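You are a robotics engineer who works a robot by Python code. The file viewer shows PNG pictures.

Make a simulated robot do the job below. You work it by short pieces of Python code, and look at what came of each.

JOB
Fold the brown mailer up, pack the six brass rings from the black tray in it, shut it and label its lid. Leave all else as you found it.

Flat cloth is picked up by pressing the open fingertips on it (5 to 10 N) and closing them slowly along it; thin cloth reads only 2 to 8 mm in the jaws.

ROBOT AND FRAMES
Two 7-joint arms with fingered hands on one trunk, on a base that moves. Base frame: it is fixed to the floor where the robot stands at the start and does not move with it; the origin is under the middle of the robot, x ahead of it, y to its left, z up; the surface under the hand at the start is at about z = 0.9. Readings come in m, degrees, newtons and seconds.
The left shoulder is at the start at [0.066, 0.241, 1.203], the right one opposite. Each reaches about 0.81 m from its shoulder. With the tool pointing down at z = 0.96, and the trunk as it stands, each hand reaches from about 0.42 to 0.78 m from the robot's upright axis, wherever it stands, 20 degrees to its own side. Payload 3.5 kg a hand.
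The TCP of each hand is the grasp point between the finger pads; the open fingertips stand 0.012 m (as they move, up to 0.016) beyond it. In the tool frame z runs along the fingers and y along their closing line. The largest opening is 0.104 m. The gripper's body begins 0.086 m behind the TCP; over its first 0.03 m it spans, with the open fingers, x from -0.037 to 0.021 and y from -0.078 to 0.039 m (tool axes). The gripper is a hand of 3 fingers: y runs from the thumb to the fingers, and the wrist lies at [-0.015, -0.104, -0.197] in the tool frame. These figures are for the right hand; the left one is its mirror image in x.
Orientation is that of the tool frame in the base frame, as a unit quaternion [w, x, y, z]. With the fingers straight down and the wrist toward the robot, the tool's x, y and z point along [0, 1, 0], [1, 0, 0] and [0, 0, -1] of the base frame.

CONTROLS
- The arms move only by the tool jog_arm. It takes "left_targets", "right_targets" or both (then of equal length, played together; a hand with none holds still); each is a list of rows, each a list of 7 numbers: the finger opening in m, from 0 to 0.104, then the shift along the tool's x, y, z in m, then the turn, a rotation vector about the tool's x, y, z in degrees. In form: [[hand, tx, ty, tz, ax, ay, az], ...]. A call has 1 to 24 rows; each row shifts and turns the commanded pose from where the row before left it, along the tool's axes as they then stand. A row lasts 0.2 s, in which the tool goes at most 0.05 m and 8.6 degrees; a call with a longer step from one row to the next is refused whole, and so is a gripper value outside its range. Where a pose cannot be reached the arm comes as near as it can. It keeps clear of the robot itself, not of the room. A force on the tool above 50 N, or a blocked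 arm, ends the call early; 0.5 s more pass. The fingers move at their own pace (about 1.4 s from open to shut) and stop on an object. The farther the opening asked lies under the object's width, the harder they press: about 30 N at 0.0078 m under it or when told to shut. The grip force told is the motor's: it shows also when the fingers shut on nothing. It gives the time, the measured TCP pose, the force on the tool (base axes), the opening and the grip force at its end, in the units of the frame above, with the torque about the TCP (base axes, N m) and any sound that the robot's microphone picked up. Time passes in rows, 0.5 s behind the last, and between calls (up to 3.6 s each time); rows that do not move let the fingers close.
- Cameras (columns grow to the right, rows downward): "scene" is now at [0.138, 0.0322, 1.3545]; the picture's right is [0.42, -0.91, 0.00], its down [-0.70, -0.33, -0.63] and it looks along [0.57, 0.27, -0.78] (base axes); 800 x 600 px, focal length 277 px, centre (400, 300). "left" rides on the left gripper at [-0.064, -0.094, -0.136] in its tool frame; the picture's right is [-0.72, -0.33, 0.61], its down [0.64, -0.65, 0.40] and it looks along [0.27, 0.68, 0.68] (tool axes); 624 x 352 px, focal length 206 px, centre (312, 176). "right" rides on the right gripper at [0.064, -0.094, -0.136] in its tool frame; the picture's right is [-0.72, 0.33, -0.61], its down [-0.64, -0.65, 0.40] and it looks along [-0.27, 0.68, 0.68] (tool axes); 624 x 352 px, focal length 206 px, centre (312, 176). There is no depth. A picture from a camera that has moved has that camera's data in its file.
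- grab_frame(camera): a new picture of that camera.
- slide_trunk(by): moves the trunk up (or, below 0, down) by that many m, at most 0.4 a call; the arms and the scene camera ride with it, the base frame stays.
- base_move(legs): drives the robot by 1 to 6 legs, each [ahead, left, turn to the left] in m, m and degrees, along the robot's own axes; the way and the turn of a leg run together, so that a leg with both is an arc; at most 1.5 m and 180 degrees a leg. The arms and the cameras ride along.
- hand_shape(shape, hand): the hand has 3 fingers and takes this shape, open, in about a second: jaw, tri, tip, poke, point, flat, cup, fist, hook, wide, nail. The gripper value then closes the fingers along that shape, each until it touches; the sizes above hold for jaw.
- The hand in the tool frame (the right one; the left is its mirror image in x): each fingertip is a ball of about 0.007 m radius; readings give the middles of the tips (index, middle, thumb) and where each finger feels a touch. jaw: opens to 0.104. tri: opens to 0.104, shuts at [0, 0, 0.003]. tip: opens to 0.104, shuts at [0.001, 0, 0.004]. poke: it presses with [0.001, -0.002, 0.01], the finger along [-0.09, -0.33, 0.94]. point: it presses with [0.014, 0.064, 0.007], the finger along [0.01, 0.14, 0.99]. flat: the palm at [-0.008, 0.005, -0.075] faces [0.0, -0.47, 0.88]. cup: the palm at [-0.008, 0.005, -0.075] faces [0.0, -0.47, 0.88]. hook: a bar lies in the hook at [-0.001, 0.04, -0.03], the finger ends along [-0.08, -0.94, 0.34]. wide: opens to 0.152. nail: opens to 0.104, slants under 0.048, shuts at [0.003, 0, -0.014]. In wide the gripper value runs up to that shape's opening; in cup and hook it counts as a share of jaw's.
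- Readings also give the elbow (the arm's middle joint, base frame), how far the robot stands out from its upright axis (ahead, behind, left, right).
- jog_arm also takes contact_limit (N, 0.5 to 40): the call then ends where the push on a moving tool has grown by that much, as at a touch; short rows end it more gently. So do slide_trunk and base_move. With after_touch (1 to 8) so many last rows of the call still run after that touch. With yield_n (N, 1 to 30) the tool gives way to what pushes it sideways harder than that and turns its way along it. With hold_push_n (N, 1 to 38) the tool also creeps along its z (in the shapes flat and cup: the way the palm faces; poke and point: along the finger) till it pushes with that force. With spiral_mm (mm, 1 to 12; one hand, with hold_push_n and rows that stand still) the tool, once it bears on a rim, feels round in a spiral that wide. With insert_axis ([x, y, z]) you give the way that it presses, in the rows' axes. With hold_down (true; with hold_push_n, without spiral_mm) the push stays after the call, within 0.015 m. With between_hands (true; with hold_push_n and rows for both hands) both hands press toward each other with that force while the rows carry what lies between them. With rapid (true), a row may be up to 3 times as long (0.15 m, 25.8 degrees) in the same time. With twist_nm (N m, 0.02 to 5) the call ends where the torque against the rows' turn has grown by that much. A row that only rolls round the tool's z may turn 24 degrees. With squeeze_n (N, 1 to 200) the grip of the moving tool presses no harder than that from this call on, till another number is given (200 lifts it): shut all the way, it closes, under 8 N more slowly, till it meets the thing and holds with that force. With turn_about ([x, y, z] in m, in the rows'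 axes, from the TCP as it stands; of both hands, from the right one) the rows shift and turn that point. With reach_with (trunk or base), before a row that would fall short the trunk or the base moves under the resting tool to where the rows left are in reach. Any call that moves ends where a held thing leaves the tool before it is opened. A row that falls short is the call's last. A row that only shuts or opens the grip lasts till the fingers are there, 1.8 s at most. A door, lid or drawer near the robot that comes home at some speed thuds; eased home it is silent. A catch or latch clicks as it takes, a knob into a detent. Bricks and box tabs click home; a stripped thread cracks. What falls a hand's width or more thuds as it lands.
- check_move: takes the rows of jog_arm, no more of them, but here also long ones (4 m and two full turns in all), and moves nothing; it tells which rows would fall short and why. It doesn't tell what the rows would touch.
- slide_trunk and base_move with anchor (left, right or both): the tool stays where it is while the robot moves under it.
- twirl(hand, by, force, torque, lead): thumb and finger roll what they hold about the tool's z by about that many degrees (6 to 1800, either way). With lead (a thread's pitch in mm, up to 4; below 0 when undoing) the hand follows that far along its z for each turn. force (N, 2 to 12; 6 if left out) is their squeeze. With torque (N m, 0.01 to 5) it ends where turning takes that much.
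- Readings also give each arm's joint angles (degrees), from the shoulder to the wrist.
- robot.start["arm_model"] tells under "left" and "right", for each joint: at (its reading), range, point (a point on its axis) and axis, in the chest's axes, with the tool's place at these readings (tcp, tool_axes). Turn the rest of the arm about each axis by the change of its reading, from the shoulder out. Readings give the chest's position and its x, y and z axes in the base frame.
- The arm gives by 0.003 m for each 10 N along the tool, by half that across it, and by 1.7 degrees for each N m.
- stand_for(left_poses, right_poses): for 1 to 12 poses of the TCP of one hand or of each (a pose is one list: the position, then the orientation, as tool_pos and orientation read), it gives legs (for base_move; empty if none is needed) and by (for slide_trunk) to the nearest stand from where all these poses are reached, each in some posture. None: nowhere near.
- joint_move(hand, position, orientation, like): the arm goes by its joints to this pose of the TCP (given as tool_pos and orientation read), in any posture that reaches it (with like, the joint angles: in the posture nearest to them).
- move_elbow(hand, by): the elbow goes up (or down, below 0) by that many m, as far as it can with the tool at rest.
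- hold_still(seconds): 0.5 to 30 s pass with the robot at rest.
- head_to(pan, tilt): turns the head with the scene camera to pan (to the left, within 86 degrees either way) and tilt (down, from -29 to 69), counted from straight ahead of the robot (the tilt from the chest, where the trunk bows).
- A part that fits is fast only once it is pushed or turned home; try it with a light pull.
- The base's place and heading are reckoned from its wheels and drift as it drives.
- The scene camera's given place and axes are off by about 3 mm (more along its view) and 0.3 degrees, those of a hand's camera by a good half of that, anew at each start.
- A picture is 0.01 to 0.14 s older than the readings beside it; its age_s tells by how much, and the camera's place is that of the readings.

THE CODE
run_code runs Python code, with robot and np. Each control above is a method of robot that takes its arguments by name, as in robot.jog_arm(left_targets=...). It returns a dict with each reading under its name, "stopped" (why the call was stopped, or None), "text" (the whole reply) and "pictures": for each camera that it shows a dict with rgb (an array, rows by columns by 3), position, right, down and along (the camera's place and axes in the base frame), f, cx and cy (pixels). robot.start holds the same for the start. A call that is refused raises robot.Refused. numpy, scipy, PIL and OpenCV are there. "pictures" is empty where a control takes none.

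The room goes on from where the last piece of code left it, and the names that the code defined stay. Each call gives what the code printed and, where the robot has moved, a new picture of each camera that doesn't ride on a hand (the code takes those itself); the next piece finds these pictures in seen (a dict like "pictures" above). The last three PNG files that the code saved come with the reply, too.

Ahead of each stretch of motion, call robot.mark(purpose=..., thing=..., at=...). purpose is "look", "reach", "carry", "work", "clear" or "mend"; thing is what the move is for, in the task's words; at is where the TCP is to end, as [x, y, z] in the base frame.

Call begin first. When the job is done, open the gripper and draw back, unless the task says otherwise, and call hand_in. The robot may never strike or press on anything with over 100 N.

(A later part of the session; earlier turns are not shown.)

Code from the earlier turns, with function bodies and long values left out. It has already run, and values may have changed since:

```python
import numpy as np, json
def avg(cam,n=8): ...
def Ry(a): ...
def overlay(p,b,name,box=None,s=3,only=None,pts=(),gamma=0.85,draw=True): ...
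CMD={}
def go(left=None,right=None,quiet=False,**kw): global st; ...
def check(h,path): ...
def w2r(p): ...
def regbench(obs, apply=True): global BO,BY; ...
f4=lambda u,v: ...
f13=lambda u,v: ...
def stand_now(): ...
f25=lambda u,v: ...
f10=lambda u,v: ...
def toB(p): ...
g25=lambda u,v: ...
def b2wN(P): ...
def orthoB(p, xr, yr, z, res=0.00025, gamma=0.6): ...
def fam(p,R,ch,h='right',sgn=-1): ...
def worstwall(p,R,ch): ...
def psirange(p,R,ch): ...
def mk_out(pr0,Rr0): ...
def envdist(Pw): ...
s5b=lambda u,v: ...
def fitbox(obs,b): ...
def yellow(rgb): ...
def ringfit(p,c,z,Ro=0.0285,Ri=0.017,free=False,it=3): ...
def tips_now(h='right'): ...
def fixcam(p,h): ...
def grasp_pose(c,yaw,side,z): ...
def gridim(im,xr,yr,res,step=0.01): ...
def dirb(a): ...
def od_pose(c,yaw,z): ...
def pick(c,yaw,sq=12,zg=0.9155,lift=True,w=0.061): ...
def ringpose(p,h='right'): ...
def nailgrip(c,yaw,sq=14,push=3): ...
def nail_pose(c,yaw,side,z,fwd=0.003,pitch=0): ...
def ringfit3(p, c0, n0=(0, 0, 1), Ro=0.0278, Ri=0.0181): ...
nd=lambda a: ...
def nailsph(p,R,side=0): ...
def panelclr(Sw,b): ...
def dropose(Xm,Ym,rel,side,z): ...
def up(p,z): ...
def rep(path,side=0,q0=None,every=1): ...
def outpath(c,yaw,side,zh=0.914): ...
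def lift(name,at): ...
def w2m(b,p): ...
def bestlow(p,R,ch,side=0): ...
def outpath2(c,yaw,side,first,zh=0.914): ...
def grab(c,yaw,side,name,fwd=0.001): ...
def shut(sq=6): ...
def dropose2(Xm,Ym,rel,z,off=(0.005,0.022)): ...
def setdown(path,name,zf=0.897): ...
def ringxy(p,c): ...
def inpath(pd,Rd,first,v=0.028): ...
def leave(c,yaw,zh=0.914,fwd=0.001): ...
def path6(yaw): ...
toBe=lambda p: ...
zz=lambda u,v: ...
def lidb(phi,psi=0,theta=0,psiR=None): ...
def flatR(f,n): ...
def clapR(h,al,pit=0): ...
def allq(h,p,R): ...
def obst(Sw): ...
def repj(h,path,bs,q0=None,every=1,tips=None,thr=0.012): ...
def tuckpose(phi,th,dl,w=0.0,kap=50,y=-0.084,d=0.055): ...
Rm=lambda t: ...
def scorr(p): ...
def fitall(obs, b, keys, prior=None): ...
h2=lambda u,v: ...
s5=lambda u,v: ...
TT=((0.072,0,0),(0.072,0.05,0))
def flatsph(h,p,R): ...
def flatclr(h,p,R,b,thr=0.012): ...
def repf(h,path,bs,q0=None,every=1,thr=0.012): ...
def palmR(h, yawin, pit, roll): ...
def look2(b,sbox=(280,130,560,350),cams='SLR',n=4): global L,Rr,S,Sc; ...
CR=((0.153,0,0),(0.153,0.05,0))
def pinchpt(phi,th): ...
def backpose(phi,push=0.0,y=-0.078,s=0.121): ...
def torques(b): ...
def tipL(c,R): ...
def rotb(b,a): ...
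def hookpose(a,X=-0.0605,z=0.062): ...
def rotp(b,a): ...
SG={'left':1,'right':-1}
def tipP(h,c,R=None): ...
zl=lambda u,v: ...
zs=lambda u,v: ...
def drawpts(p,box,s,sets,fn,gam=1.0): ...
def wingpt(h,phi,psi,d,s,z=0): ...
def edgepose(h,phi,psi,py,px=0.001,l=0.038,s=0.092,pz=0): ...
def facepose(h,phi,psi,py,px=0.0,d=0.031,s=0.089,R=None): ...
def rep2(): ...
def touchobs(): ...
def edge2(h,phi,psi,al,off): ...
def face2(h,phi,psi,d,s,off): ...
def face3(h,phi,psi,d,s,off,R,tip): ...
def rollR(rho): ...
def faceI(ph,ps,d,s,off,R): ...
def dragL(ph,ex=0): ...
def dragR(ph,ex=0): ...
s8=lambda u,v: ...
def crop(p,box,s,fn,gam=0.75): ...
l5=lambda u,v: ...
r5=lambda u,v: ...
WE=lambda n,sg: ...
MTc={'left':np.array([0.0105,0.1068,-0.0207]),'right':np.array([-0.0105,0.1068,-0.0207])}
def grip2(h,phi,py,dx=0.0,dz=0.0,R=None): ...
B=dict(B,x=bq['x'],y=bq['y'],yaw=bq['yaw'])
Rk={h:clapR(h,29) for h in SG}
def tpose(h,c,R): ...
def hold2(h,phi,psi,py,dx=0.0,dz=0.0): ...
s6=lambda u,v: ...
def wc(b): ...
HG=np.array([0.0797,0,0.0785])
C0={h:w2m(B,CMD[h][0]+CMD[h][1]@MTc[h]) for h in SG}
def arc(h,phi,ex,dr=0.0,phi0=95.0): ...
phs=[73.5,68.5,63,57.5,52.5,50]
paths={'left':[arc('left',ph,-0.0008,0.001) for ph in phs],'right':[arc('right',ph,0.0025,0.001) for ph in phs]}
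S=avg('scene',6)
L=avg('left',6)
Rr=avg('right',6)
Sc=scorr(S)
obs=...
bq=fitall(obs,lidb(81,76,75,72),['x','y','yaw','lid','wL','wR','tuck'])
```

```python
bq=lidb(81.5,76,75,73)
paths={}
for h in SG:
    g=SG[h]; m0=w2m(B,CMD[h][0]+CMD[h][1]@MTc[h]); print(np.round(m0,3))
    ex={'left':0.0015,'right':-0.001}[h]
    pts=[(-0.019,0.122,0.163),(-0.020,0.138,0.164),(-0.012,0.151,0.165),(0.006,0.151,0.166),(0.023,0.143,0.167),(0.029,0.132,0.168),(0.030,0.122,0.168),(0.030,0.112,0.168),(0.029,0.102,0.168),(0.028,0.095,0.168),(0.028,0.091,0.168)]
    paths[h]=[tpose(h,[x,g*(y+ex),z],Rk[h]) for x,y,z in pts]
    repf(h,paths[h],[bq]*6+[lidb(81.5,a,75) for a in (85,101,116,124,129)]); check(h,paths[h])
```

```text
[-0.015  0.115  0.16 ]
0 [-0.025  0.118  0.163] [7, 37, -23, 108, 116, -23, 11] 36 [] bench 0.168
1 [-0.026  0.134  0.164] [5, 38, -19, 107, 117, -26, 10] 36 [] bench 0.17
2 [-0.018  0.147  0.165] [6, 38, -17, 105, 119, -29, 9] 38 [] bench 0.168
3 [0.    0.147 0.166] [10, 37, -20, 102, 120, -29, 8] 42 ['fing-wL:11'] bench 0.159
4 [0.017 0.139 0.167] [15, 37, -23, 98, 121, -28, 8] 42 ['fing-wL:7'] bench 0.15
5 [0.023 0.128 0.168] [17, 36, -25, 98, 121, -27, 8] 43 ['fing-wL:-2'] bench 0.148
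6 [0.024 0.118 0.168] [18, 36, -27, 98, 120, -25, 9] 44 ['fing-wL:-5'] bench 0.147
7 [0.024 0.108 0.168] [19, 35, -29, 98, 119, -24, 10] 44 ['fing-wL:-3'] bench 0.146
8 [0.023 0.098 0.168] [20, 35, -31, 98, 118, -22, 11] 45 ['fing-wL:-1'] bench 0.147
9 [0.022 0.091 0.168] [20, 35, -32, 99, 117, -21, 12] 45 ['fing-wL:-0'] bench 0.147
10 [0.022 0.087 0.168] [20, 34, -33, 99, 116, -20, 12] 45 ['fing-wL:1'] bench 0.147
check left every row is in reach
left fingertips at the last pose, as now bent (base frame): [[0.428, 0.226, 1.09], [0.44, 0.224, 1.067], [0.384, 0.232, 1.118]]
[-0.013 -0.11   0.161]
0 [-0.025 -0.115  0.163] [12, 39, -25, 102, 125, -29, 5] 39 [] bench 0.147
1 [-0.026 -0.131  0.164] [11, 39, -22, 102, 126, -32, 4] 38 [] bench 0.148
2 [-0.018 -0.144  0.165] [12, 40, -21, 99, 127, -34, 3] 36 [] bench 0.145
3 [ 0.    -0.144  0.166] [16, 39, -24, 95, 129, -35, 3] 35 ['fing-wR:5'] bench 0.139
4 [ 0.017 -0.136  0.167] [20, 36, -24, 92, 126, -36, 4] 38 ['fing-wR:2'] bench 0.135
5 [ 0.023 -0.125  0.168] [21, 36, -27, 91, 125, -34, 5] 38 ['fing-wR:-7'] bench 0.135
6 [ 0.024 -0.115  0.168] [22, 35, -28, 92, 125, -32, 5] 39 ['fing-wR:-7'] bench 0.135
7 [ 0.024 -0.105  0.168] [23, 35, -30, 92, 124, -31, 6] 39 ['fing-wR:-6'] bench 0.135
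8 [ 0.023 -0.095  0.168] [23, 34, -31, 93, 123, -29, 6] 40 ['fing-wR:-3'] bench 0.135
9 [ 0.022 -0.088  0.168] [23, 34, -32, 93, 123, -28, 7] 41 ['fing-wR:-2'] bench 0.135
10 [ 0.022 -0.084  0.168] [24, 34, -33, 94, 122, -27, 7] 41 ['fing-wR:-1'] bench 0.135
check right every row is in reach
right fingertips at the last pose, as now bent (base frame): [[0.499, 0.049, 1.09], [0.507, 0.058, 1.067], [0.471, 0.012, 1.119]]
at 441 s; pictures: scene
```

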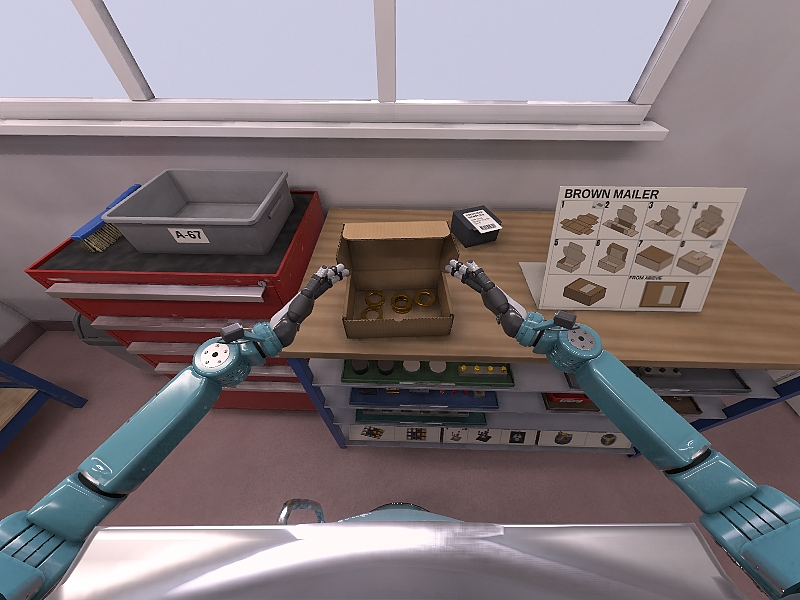

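```python
def overpose(h,x,y,z=0.168): return tpose(h,[x,SG[h]*(y+{'left':0.0015,'right':-0.001}[h]),z],Rk[h])
pts=[(-0.019,0.123,0.163),(-0.021,0.141,0.164),(-0.013,0.155,0.165),(0.006,0.155,0.166),(0.023,0.146,0.167),(0.030,0.133,0.168),(0.030,0.122,0.168),(0.030,0.112,0.168),(0.029,0.102,0.168),(0.028,0.094,0.168)]
paths={h:[overpose(h,*a) for a in pts] for h in SG}
robot.mark(purpose='work',thing='lid wings of the brown mailer',at=[float(x) for x in paths['right'][-1][0]])
r=go(left=paths['left'],right=paths['right']); rep2()
bq=lidb(82,124,75)
look2(bq,n=2)
overlay(L,bq,'o1.png',(180,50,440,300),5); overlay(Rr,bq,'o2.png',(180,40,440,300),5); overlay(Sc,bq,'o0.png',(300,195,500,350),6)
```

```text
t 443.8 stopped None
  left [0.3473, 0.1731, 1.0789] [0.586, 0.399, 0.583, -0.397] F [-1.0, 3.3, 0.7] w 0.096 gf 0.1 q [18.6, 33.2, -29.7, 99.3, 112.9, -21.8, 14.3] elb [-0.099, 0.3501, 1.0609]
  right [0.4053, 0.0303, 1.0774] [0.585, -0.398, -0.585, -0.396] F [1.2, -3.3, 0.1] w 0.0 gf 0.0 q [22.0, 32.8, -29.9, 94.1, 119.0, -28.1, 9.4] elb [0.178, -0.3843, 1.0662]
   left_touch : [None, [0.0113, 0.1118, -0.0175], None]
   right_touch : [None, [-0.0105, 0.1121, -0.0199], None]
   left joints allow a turn about the tool's z of : [100.0, -10.0]
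   right joints allow a turn about the tool's z of : [150.0, -80.0]
   stops so far : 1, the hardest at 50 N
   err mm left [1.1 2.4 0.4] 0.6
   err mm right [ 3.1 -0.8 -1.1] 1.1
left pushes [-0.3 -3.4 -0.7] touch [None, [0.0347, 0.0951, 0.1681], None] tips [[-0.0117, 0.0961, -0.0245], [0.0108, 0.1093, -0.023]]
right pushes [ 0.1  3.5 -0.1] touch [None, [0.0355, -0.0961, 0.1667], None] tips [[0.0115, 0.0962, -0.0241], [-0.0104, 0.1095, -0.024]]
at 444 s; pictures: scene, o1.png, o2.png, o0.png
```

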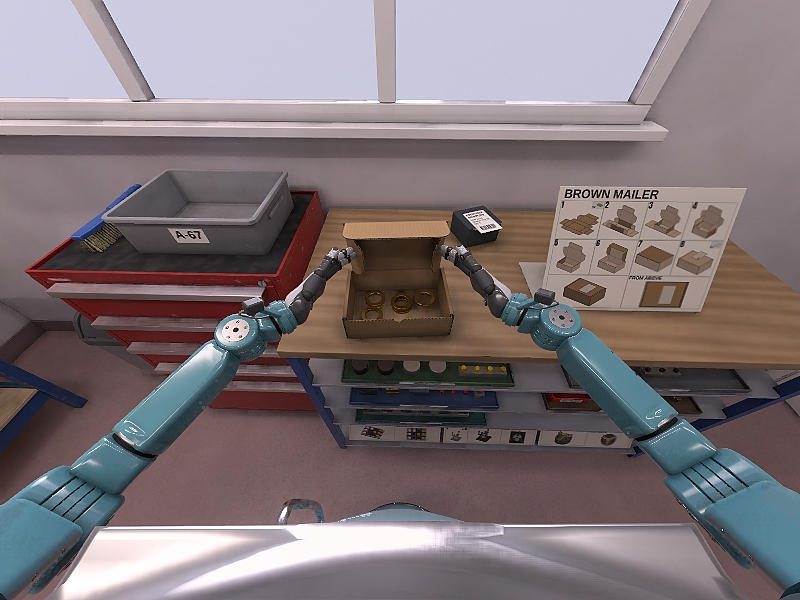

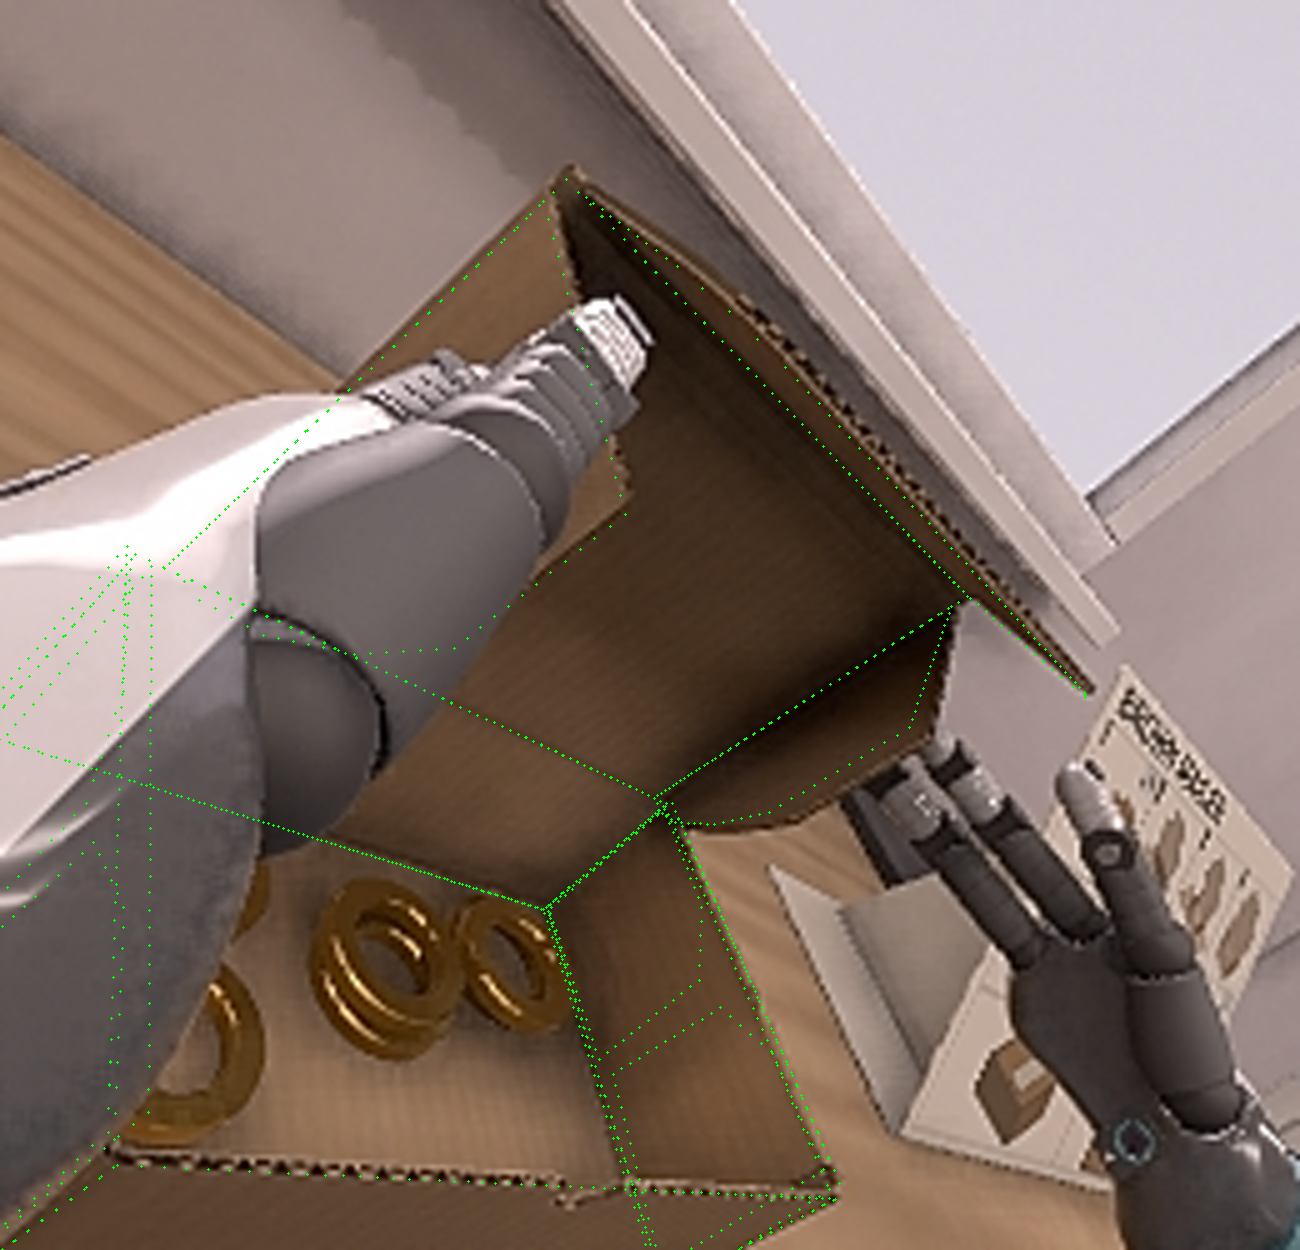

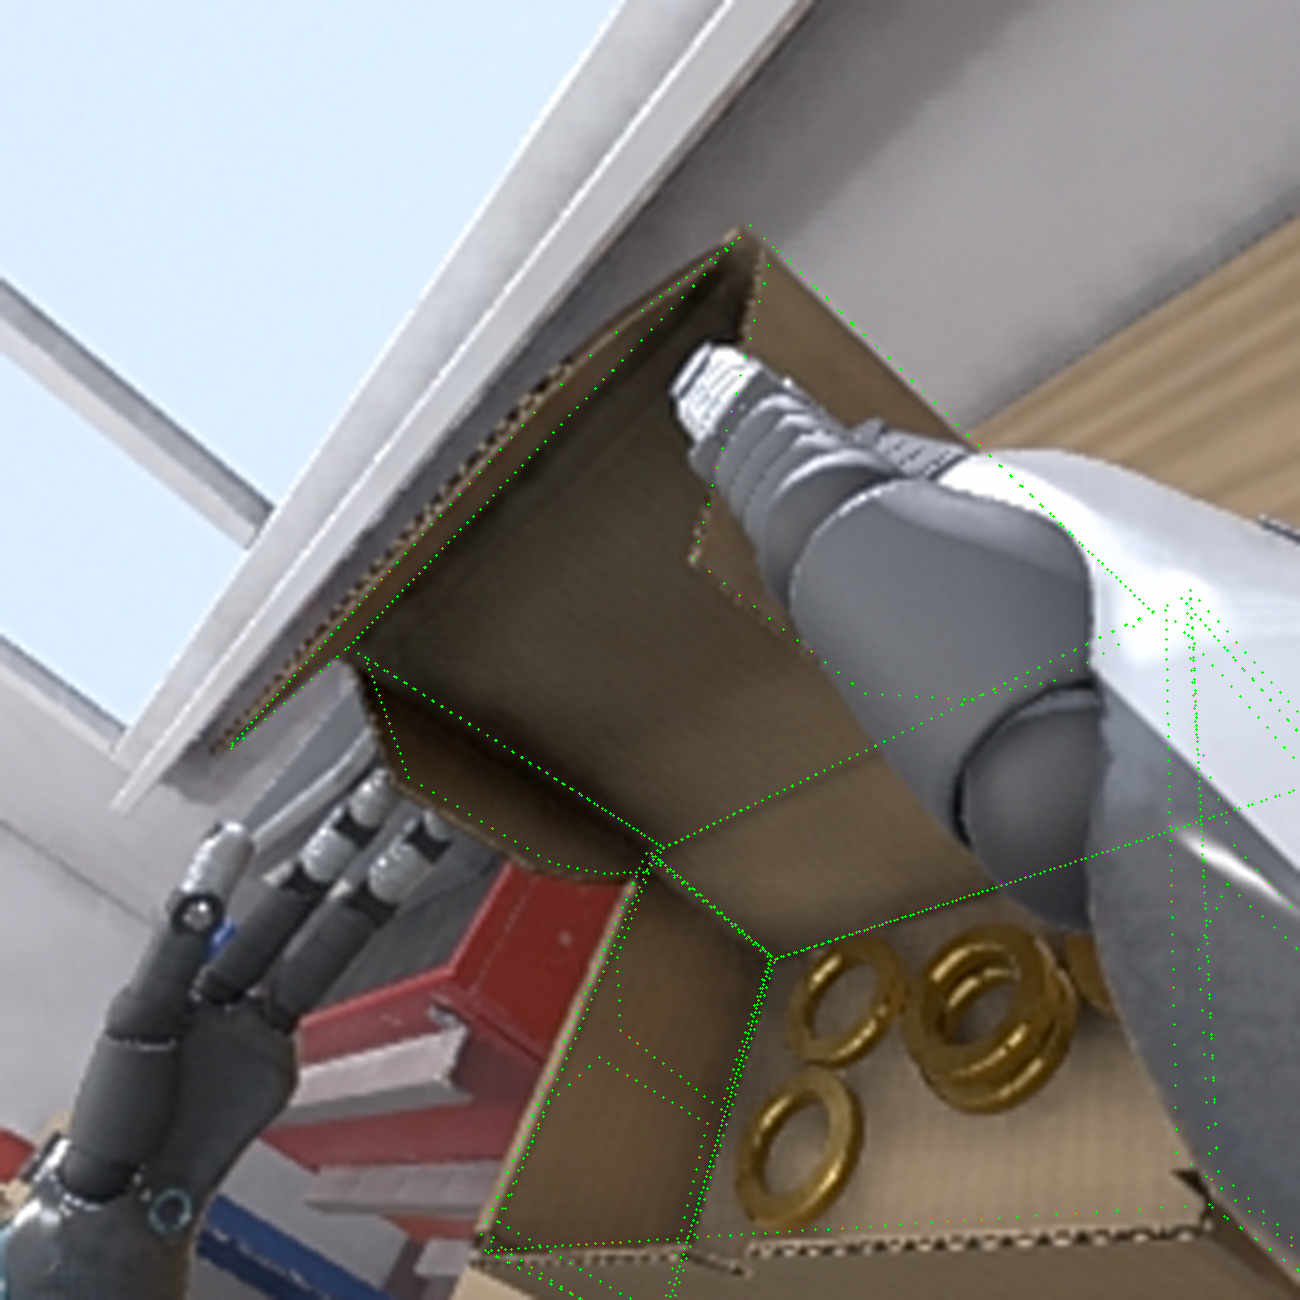

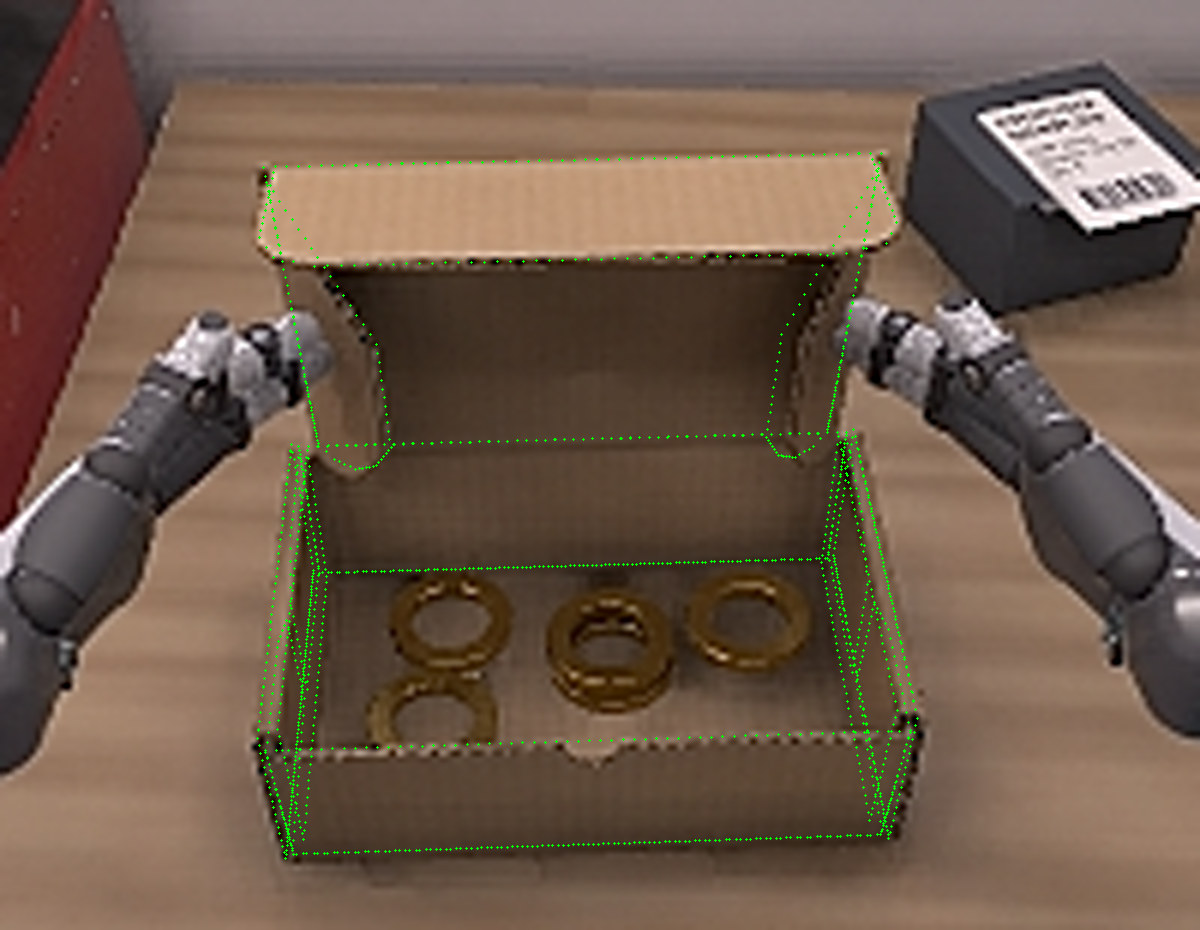

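```python
endY={'left':0.0885,'right':0.086}
paths={h:[overpose(h,0.028,(0.094+endY[h])/2),overpose(h,0.028,endY[h]),overpose(h,0.028,endY[h])] for h in SG}
r=go(left=paths['left'],right=paths['right']); rep2()
S=avg('scene',2); Sc=scorr(S); overlay(Sc,lidb(82,129,75),'o0.png',(300,195,500,350),6)
robot.mark(purpose='clear',thing='lid wings of the brown mailer',at=[float(x) for x in overpose('right',0.028,0.13)[0]])
paths={h:[overpose(h,0.028,y) for y in (0.093,0.102,0.112,0.122,0.130)] for h in SG}
r=go(left=paths['left'],right=paths['right']); rep2()
bq=lidb(82,96,75)
S=avg('scene',4); L=avg('left',4); Rr=avg('right',4); Sc=scorr(S)
overlay(L,bq,'o1.png',(180,50,440,300),5); overlay(Sc,bq,'o2.png',(300,195,500,350),6)
```

```text
t 445.5 stopped None
  left [0.3478, 0.1654, 1.0792] [0.584, 0.401, 0.582, -0.399] F [-1.9, 1.1, -0.3] w 0.096 gf 0.1 q [19.0, 32.8, -30.5, 99.2, 112.3, -21.5, 14.7] elb [-0.0995, 0.3443, 1.0568]
  right [0.4013, 0.0383, 1.0788] [0.588, -0.395, -0.585, -0.394] F [0.1, -2.2, -0.7] w 0.0 gf 0.0 q [22.6, 32.2, -31.2, 94.4, 118.0, -27.2, 10.3] elb [0.1768, -0.38, 1.066]
   left_touch : [None, [0.008, 0.1106, -0.0149], None]
   right_touch : [None, [-0.0076, 0.1107, -0.0147], None]
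   left joints allow a turn about the tool's z of : [100.0, 0.0]
   right joints allow a turn about the tool's z of : [150.0, -80.0]
   stops so far : 1, the hardest at 50 N
   err mm left [-0.5 -0.2  0.7] 0.3
   err mm right [ 2.1 -0.2  0.3] 0.7
left pushes [ 1.4 -1.7  0.3] touch [None, [0.0312, 0.0844, 0.1716], None] tips [[-0.0117, 0.0961, -0.0245], [0.0104, 0.1046, -0.0183]]
right pushes [0.7 2.1 0.7] touch [None, [0.0335, -0.081, 0.1708], None] tips [[0.0115, 0.0962, -0.0241], [-0.0099, 0.1046, -0.0177]]
t 446.9 stopped None
  left [0.3337, 0.2054, 1.076] [0.582, 0.403, 0.582, -0.401] F [0.0, -0.7, 0.3] w 0.096 gf 0.0 q [15.9, 34.4, -23.3, 97.7, 117.4, -28.6, 10.2] elb [-0.1148, 0.3568, 1.0579]
  right [0.4165, -0.0026, 1.0797] [0.59, -0.393, -0.586, -0.393] F [-0.6, 0.6, 0.4] w 0.0 gf 0.0 q [20.9, 35.1, -25.8, 92.2, 123.6, -33.7, 6.4] elb [0.1761, -0.395, 1.0683]
   left joints allow a turn about the tool's z of : [100.0, -160.0]
   right joints allow a turn about the tool's z of : [150.0, -80.0]
   stops so far : 1, the hardest at 50 N
   err mm left [ 0.9  1.3 -2.5] 0.3
   err mm right [ 0.9 -0.3  1.2] 0.4
left pushes [ 0.3  0.6 -0.3] touch [] tips [[-0.0117, 0.0961, -0.0245], [0.011, 0.1063, -0.0193]]
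right pushes [ 0.3 -0.8 -0.4] touch [] tips [[0.0115, 0.0962, -0.0241], [-0.0111, 0.1061, -0.0193]]
at 447 s; pictures: scene, o0.png, o1.png, o2.png
```

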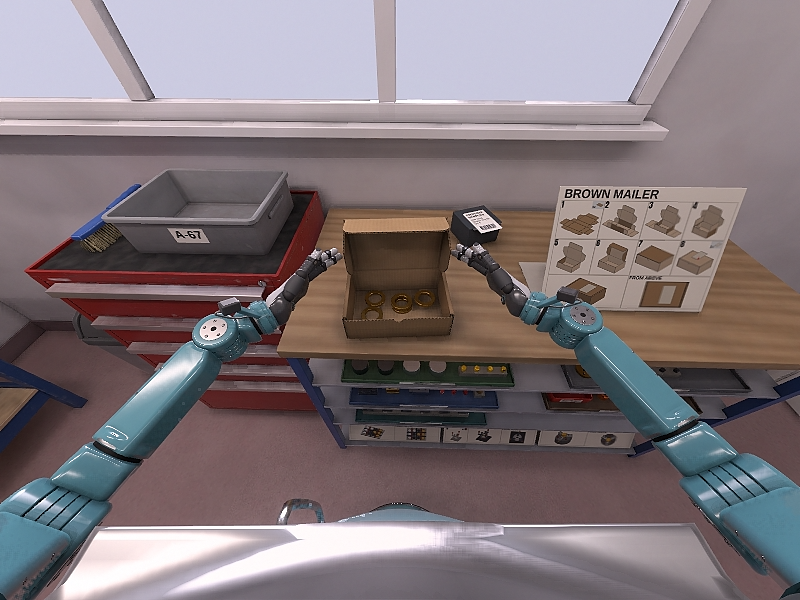

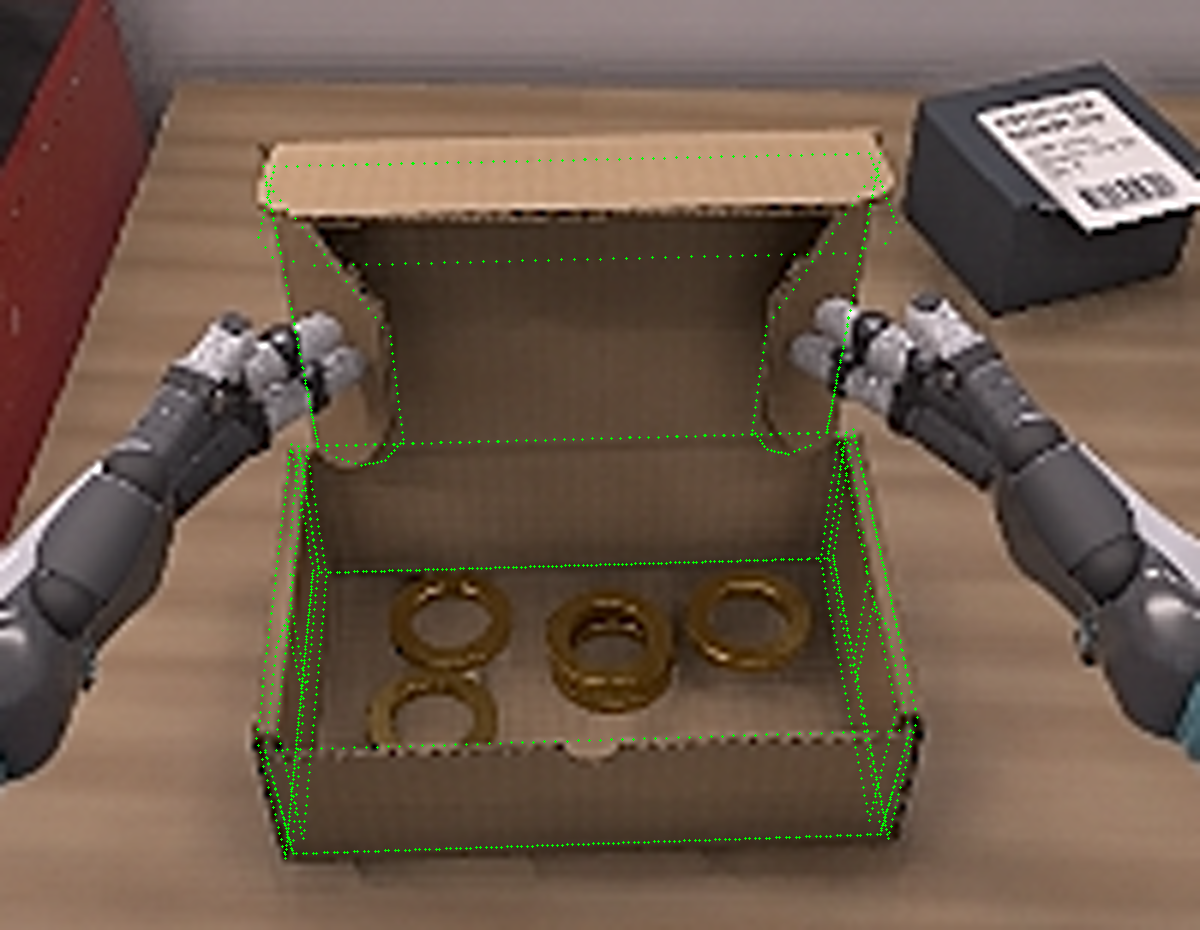

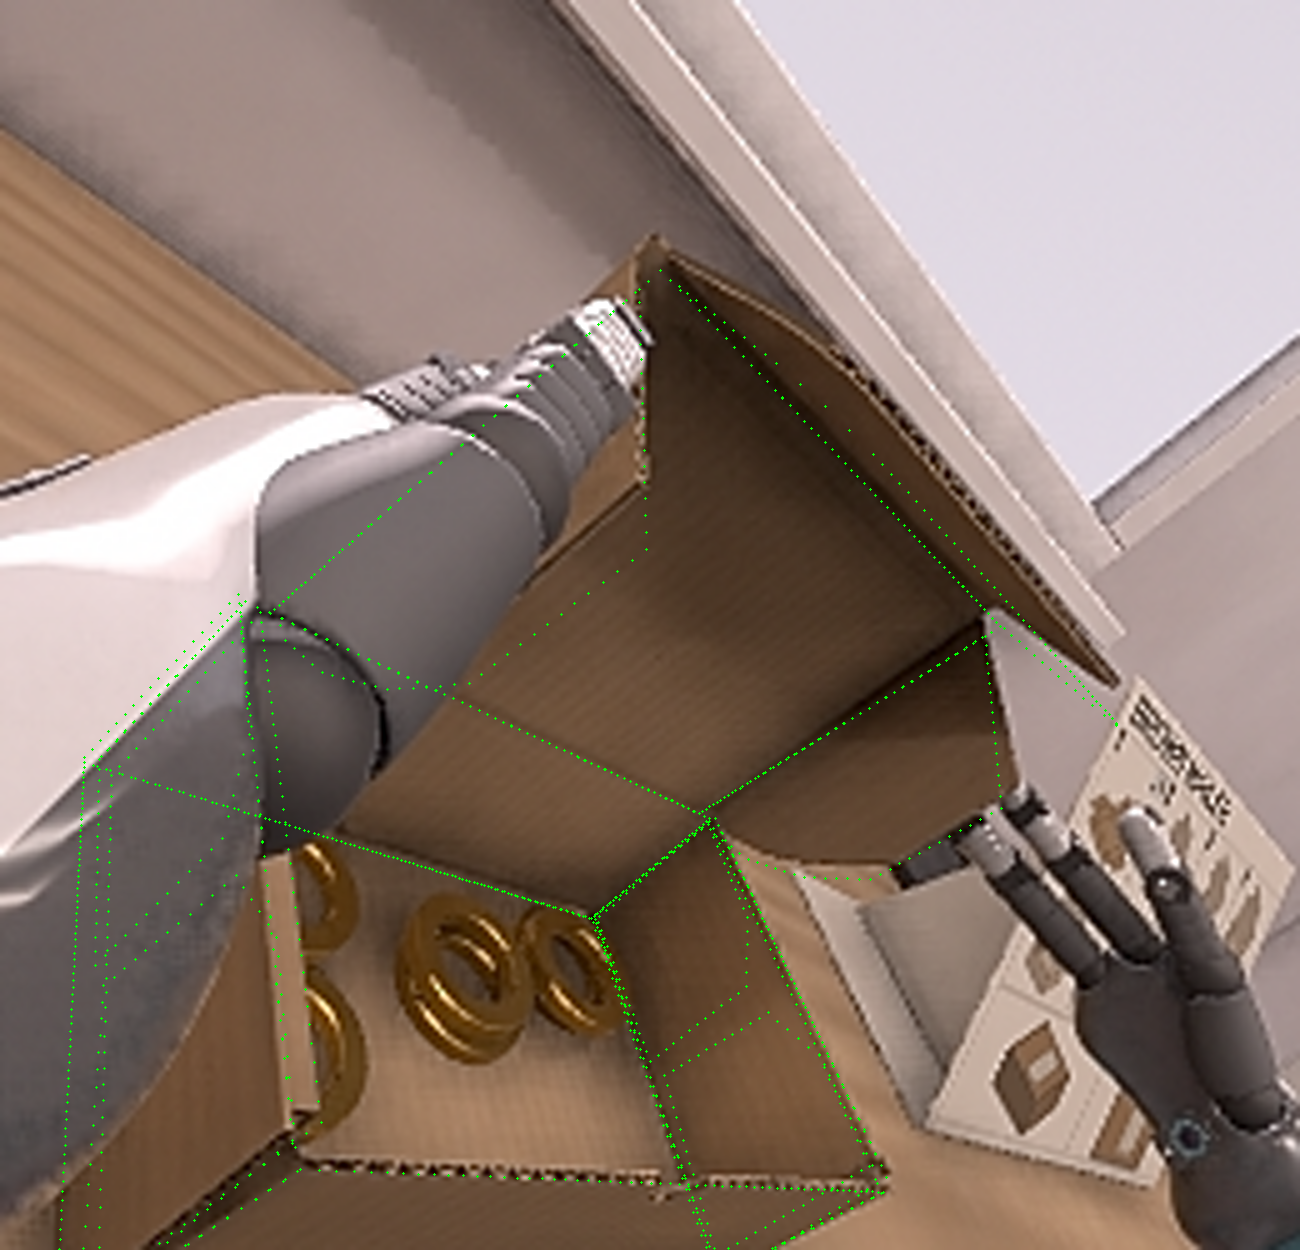

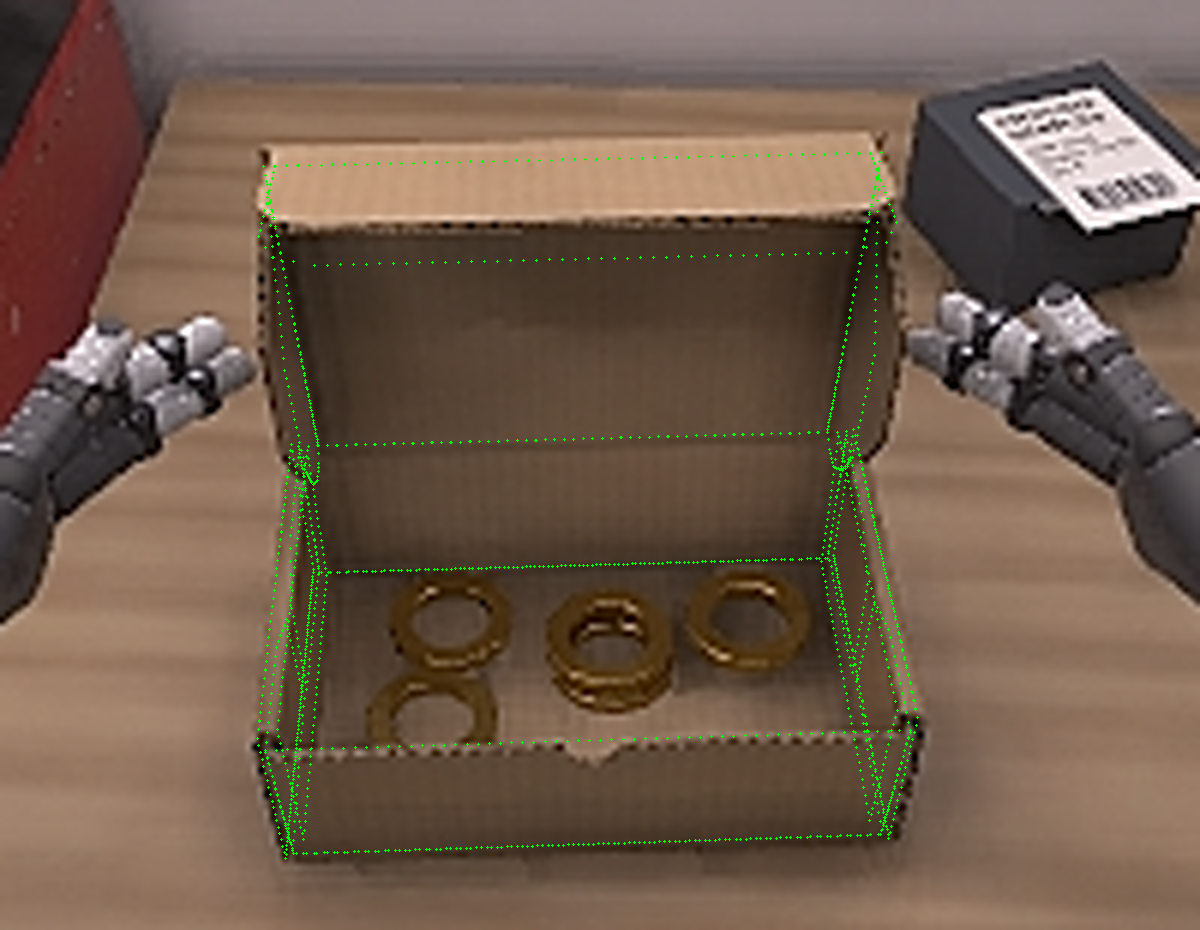

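```python
S=avg('scene',8); L=avg('left',6); Rr=avg('right',6); Sc=scorr(S)
bq=lidb(87,89,75,86)
overlay(L,bq,'o1.png',(180,50,440,300),5); overlay(Rr,bq,'o2.png',(180,40,440,300),5); overlay(Sc,bq,'o0.png',(330,210,470,345),10)
```

```text
at 447 s; pictures: o1.png, o2.png, o0.png
```

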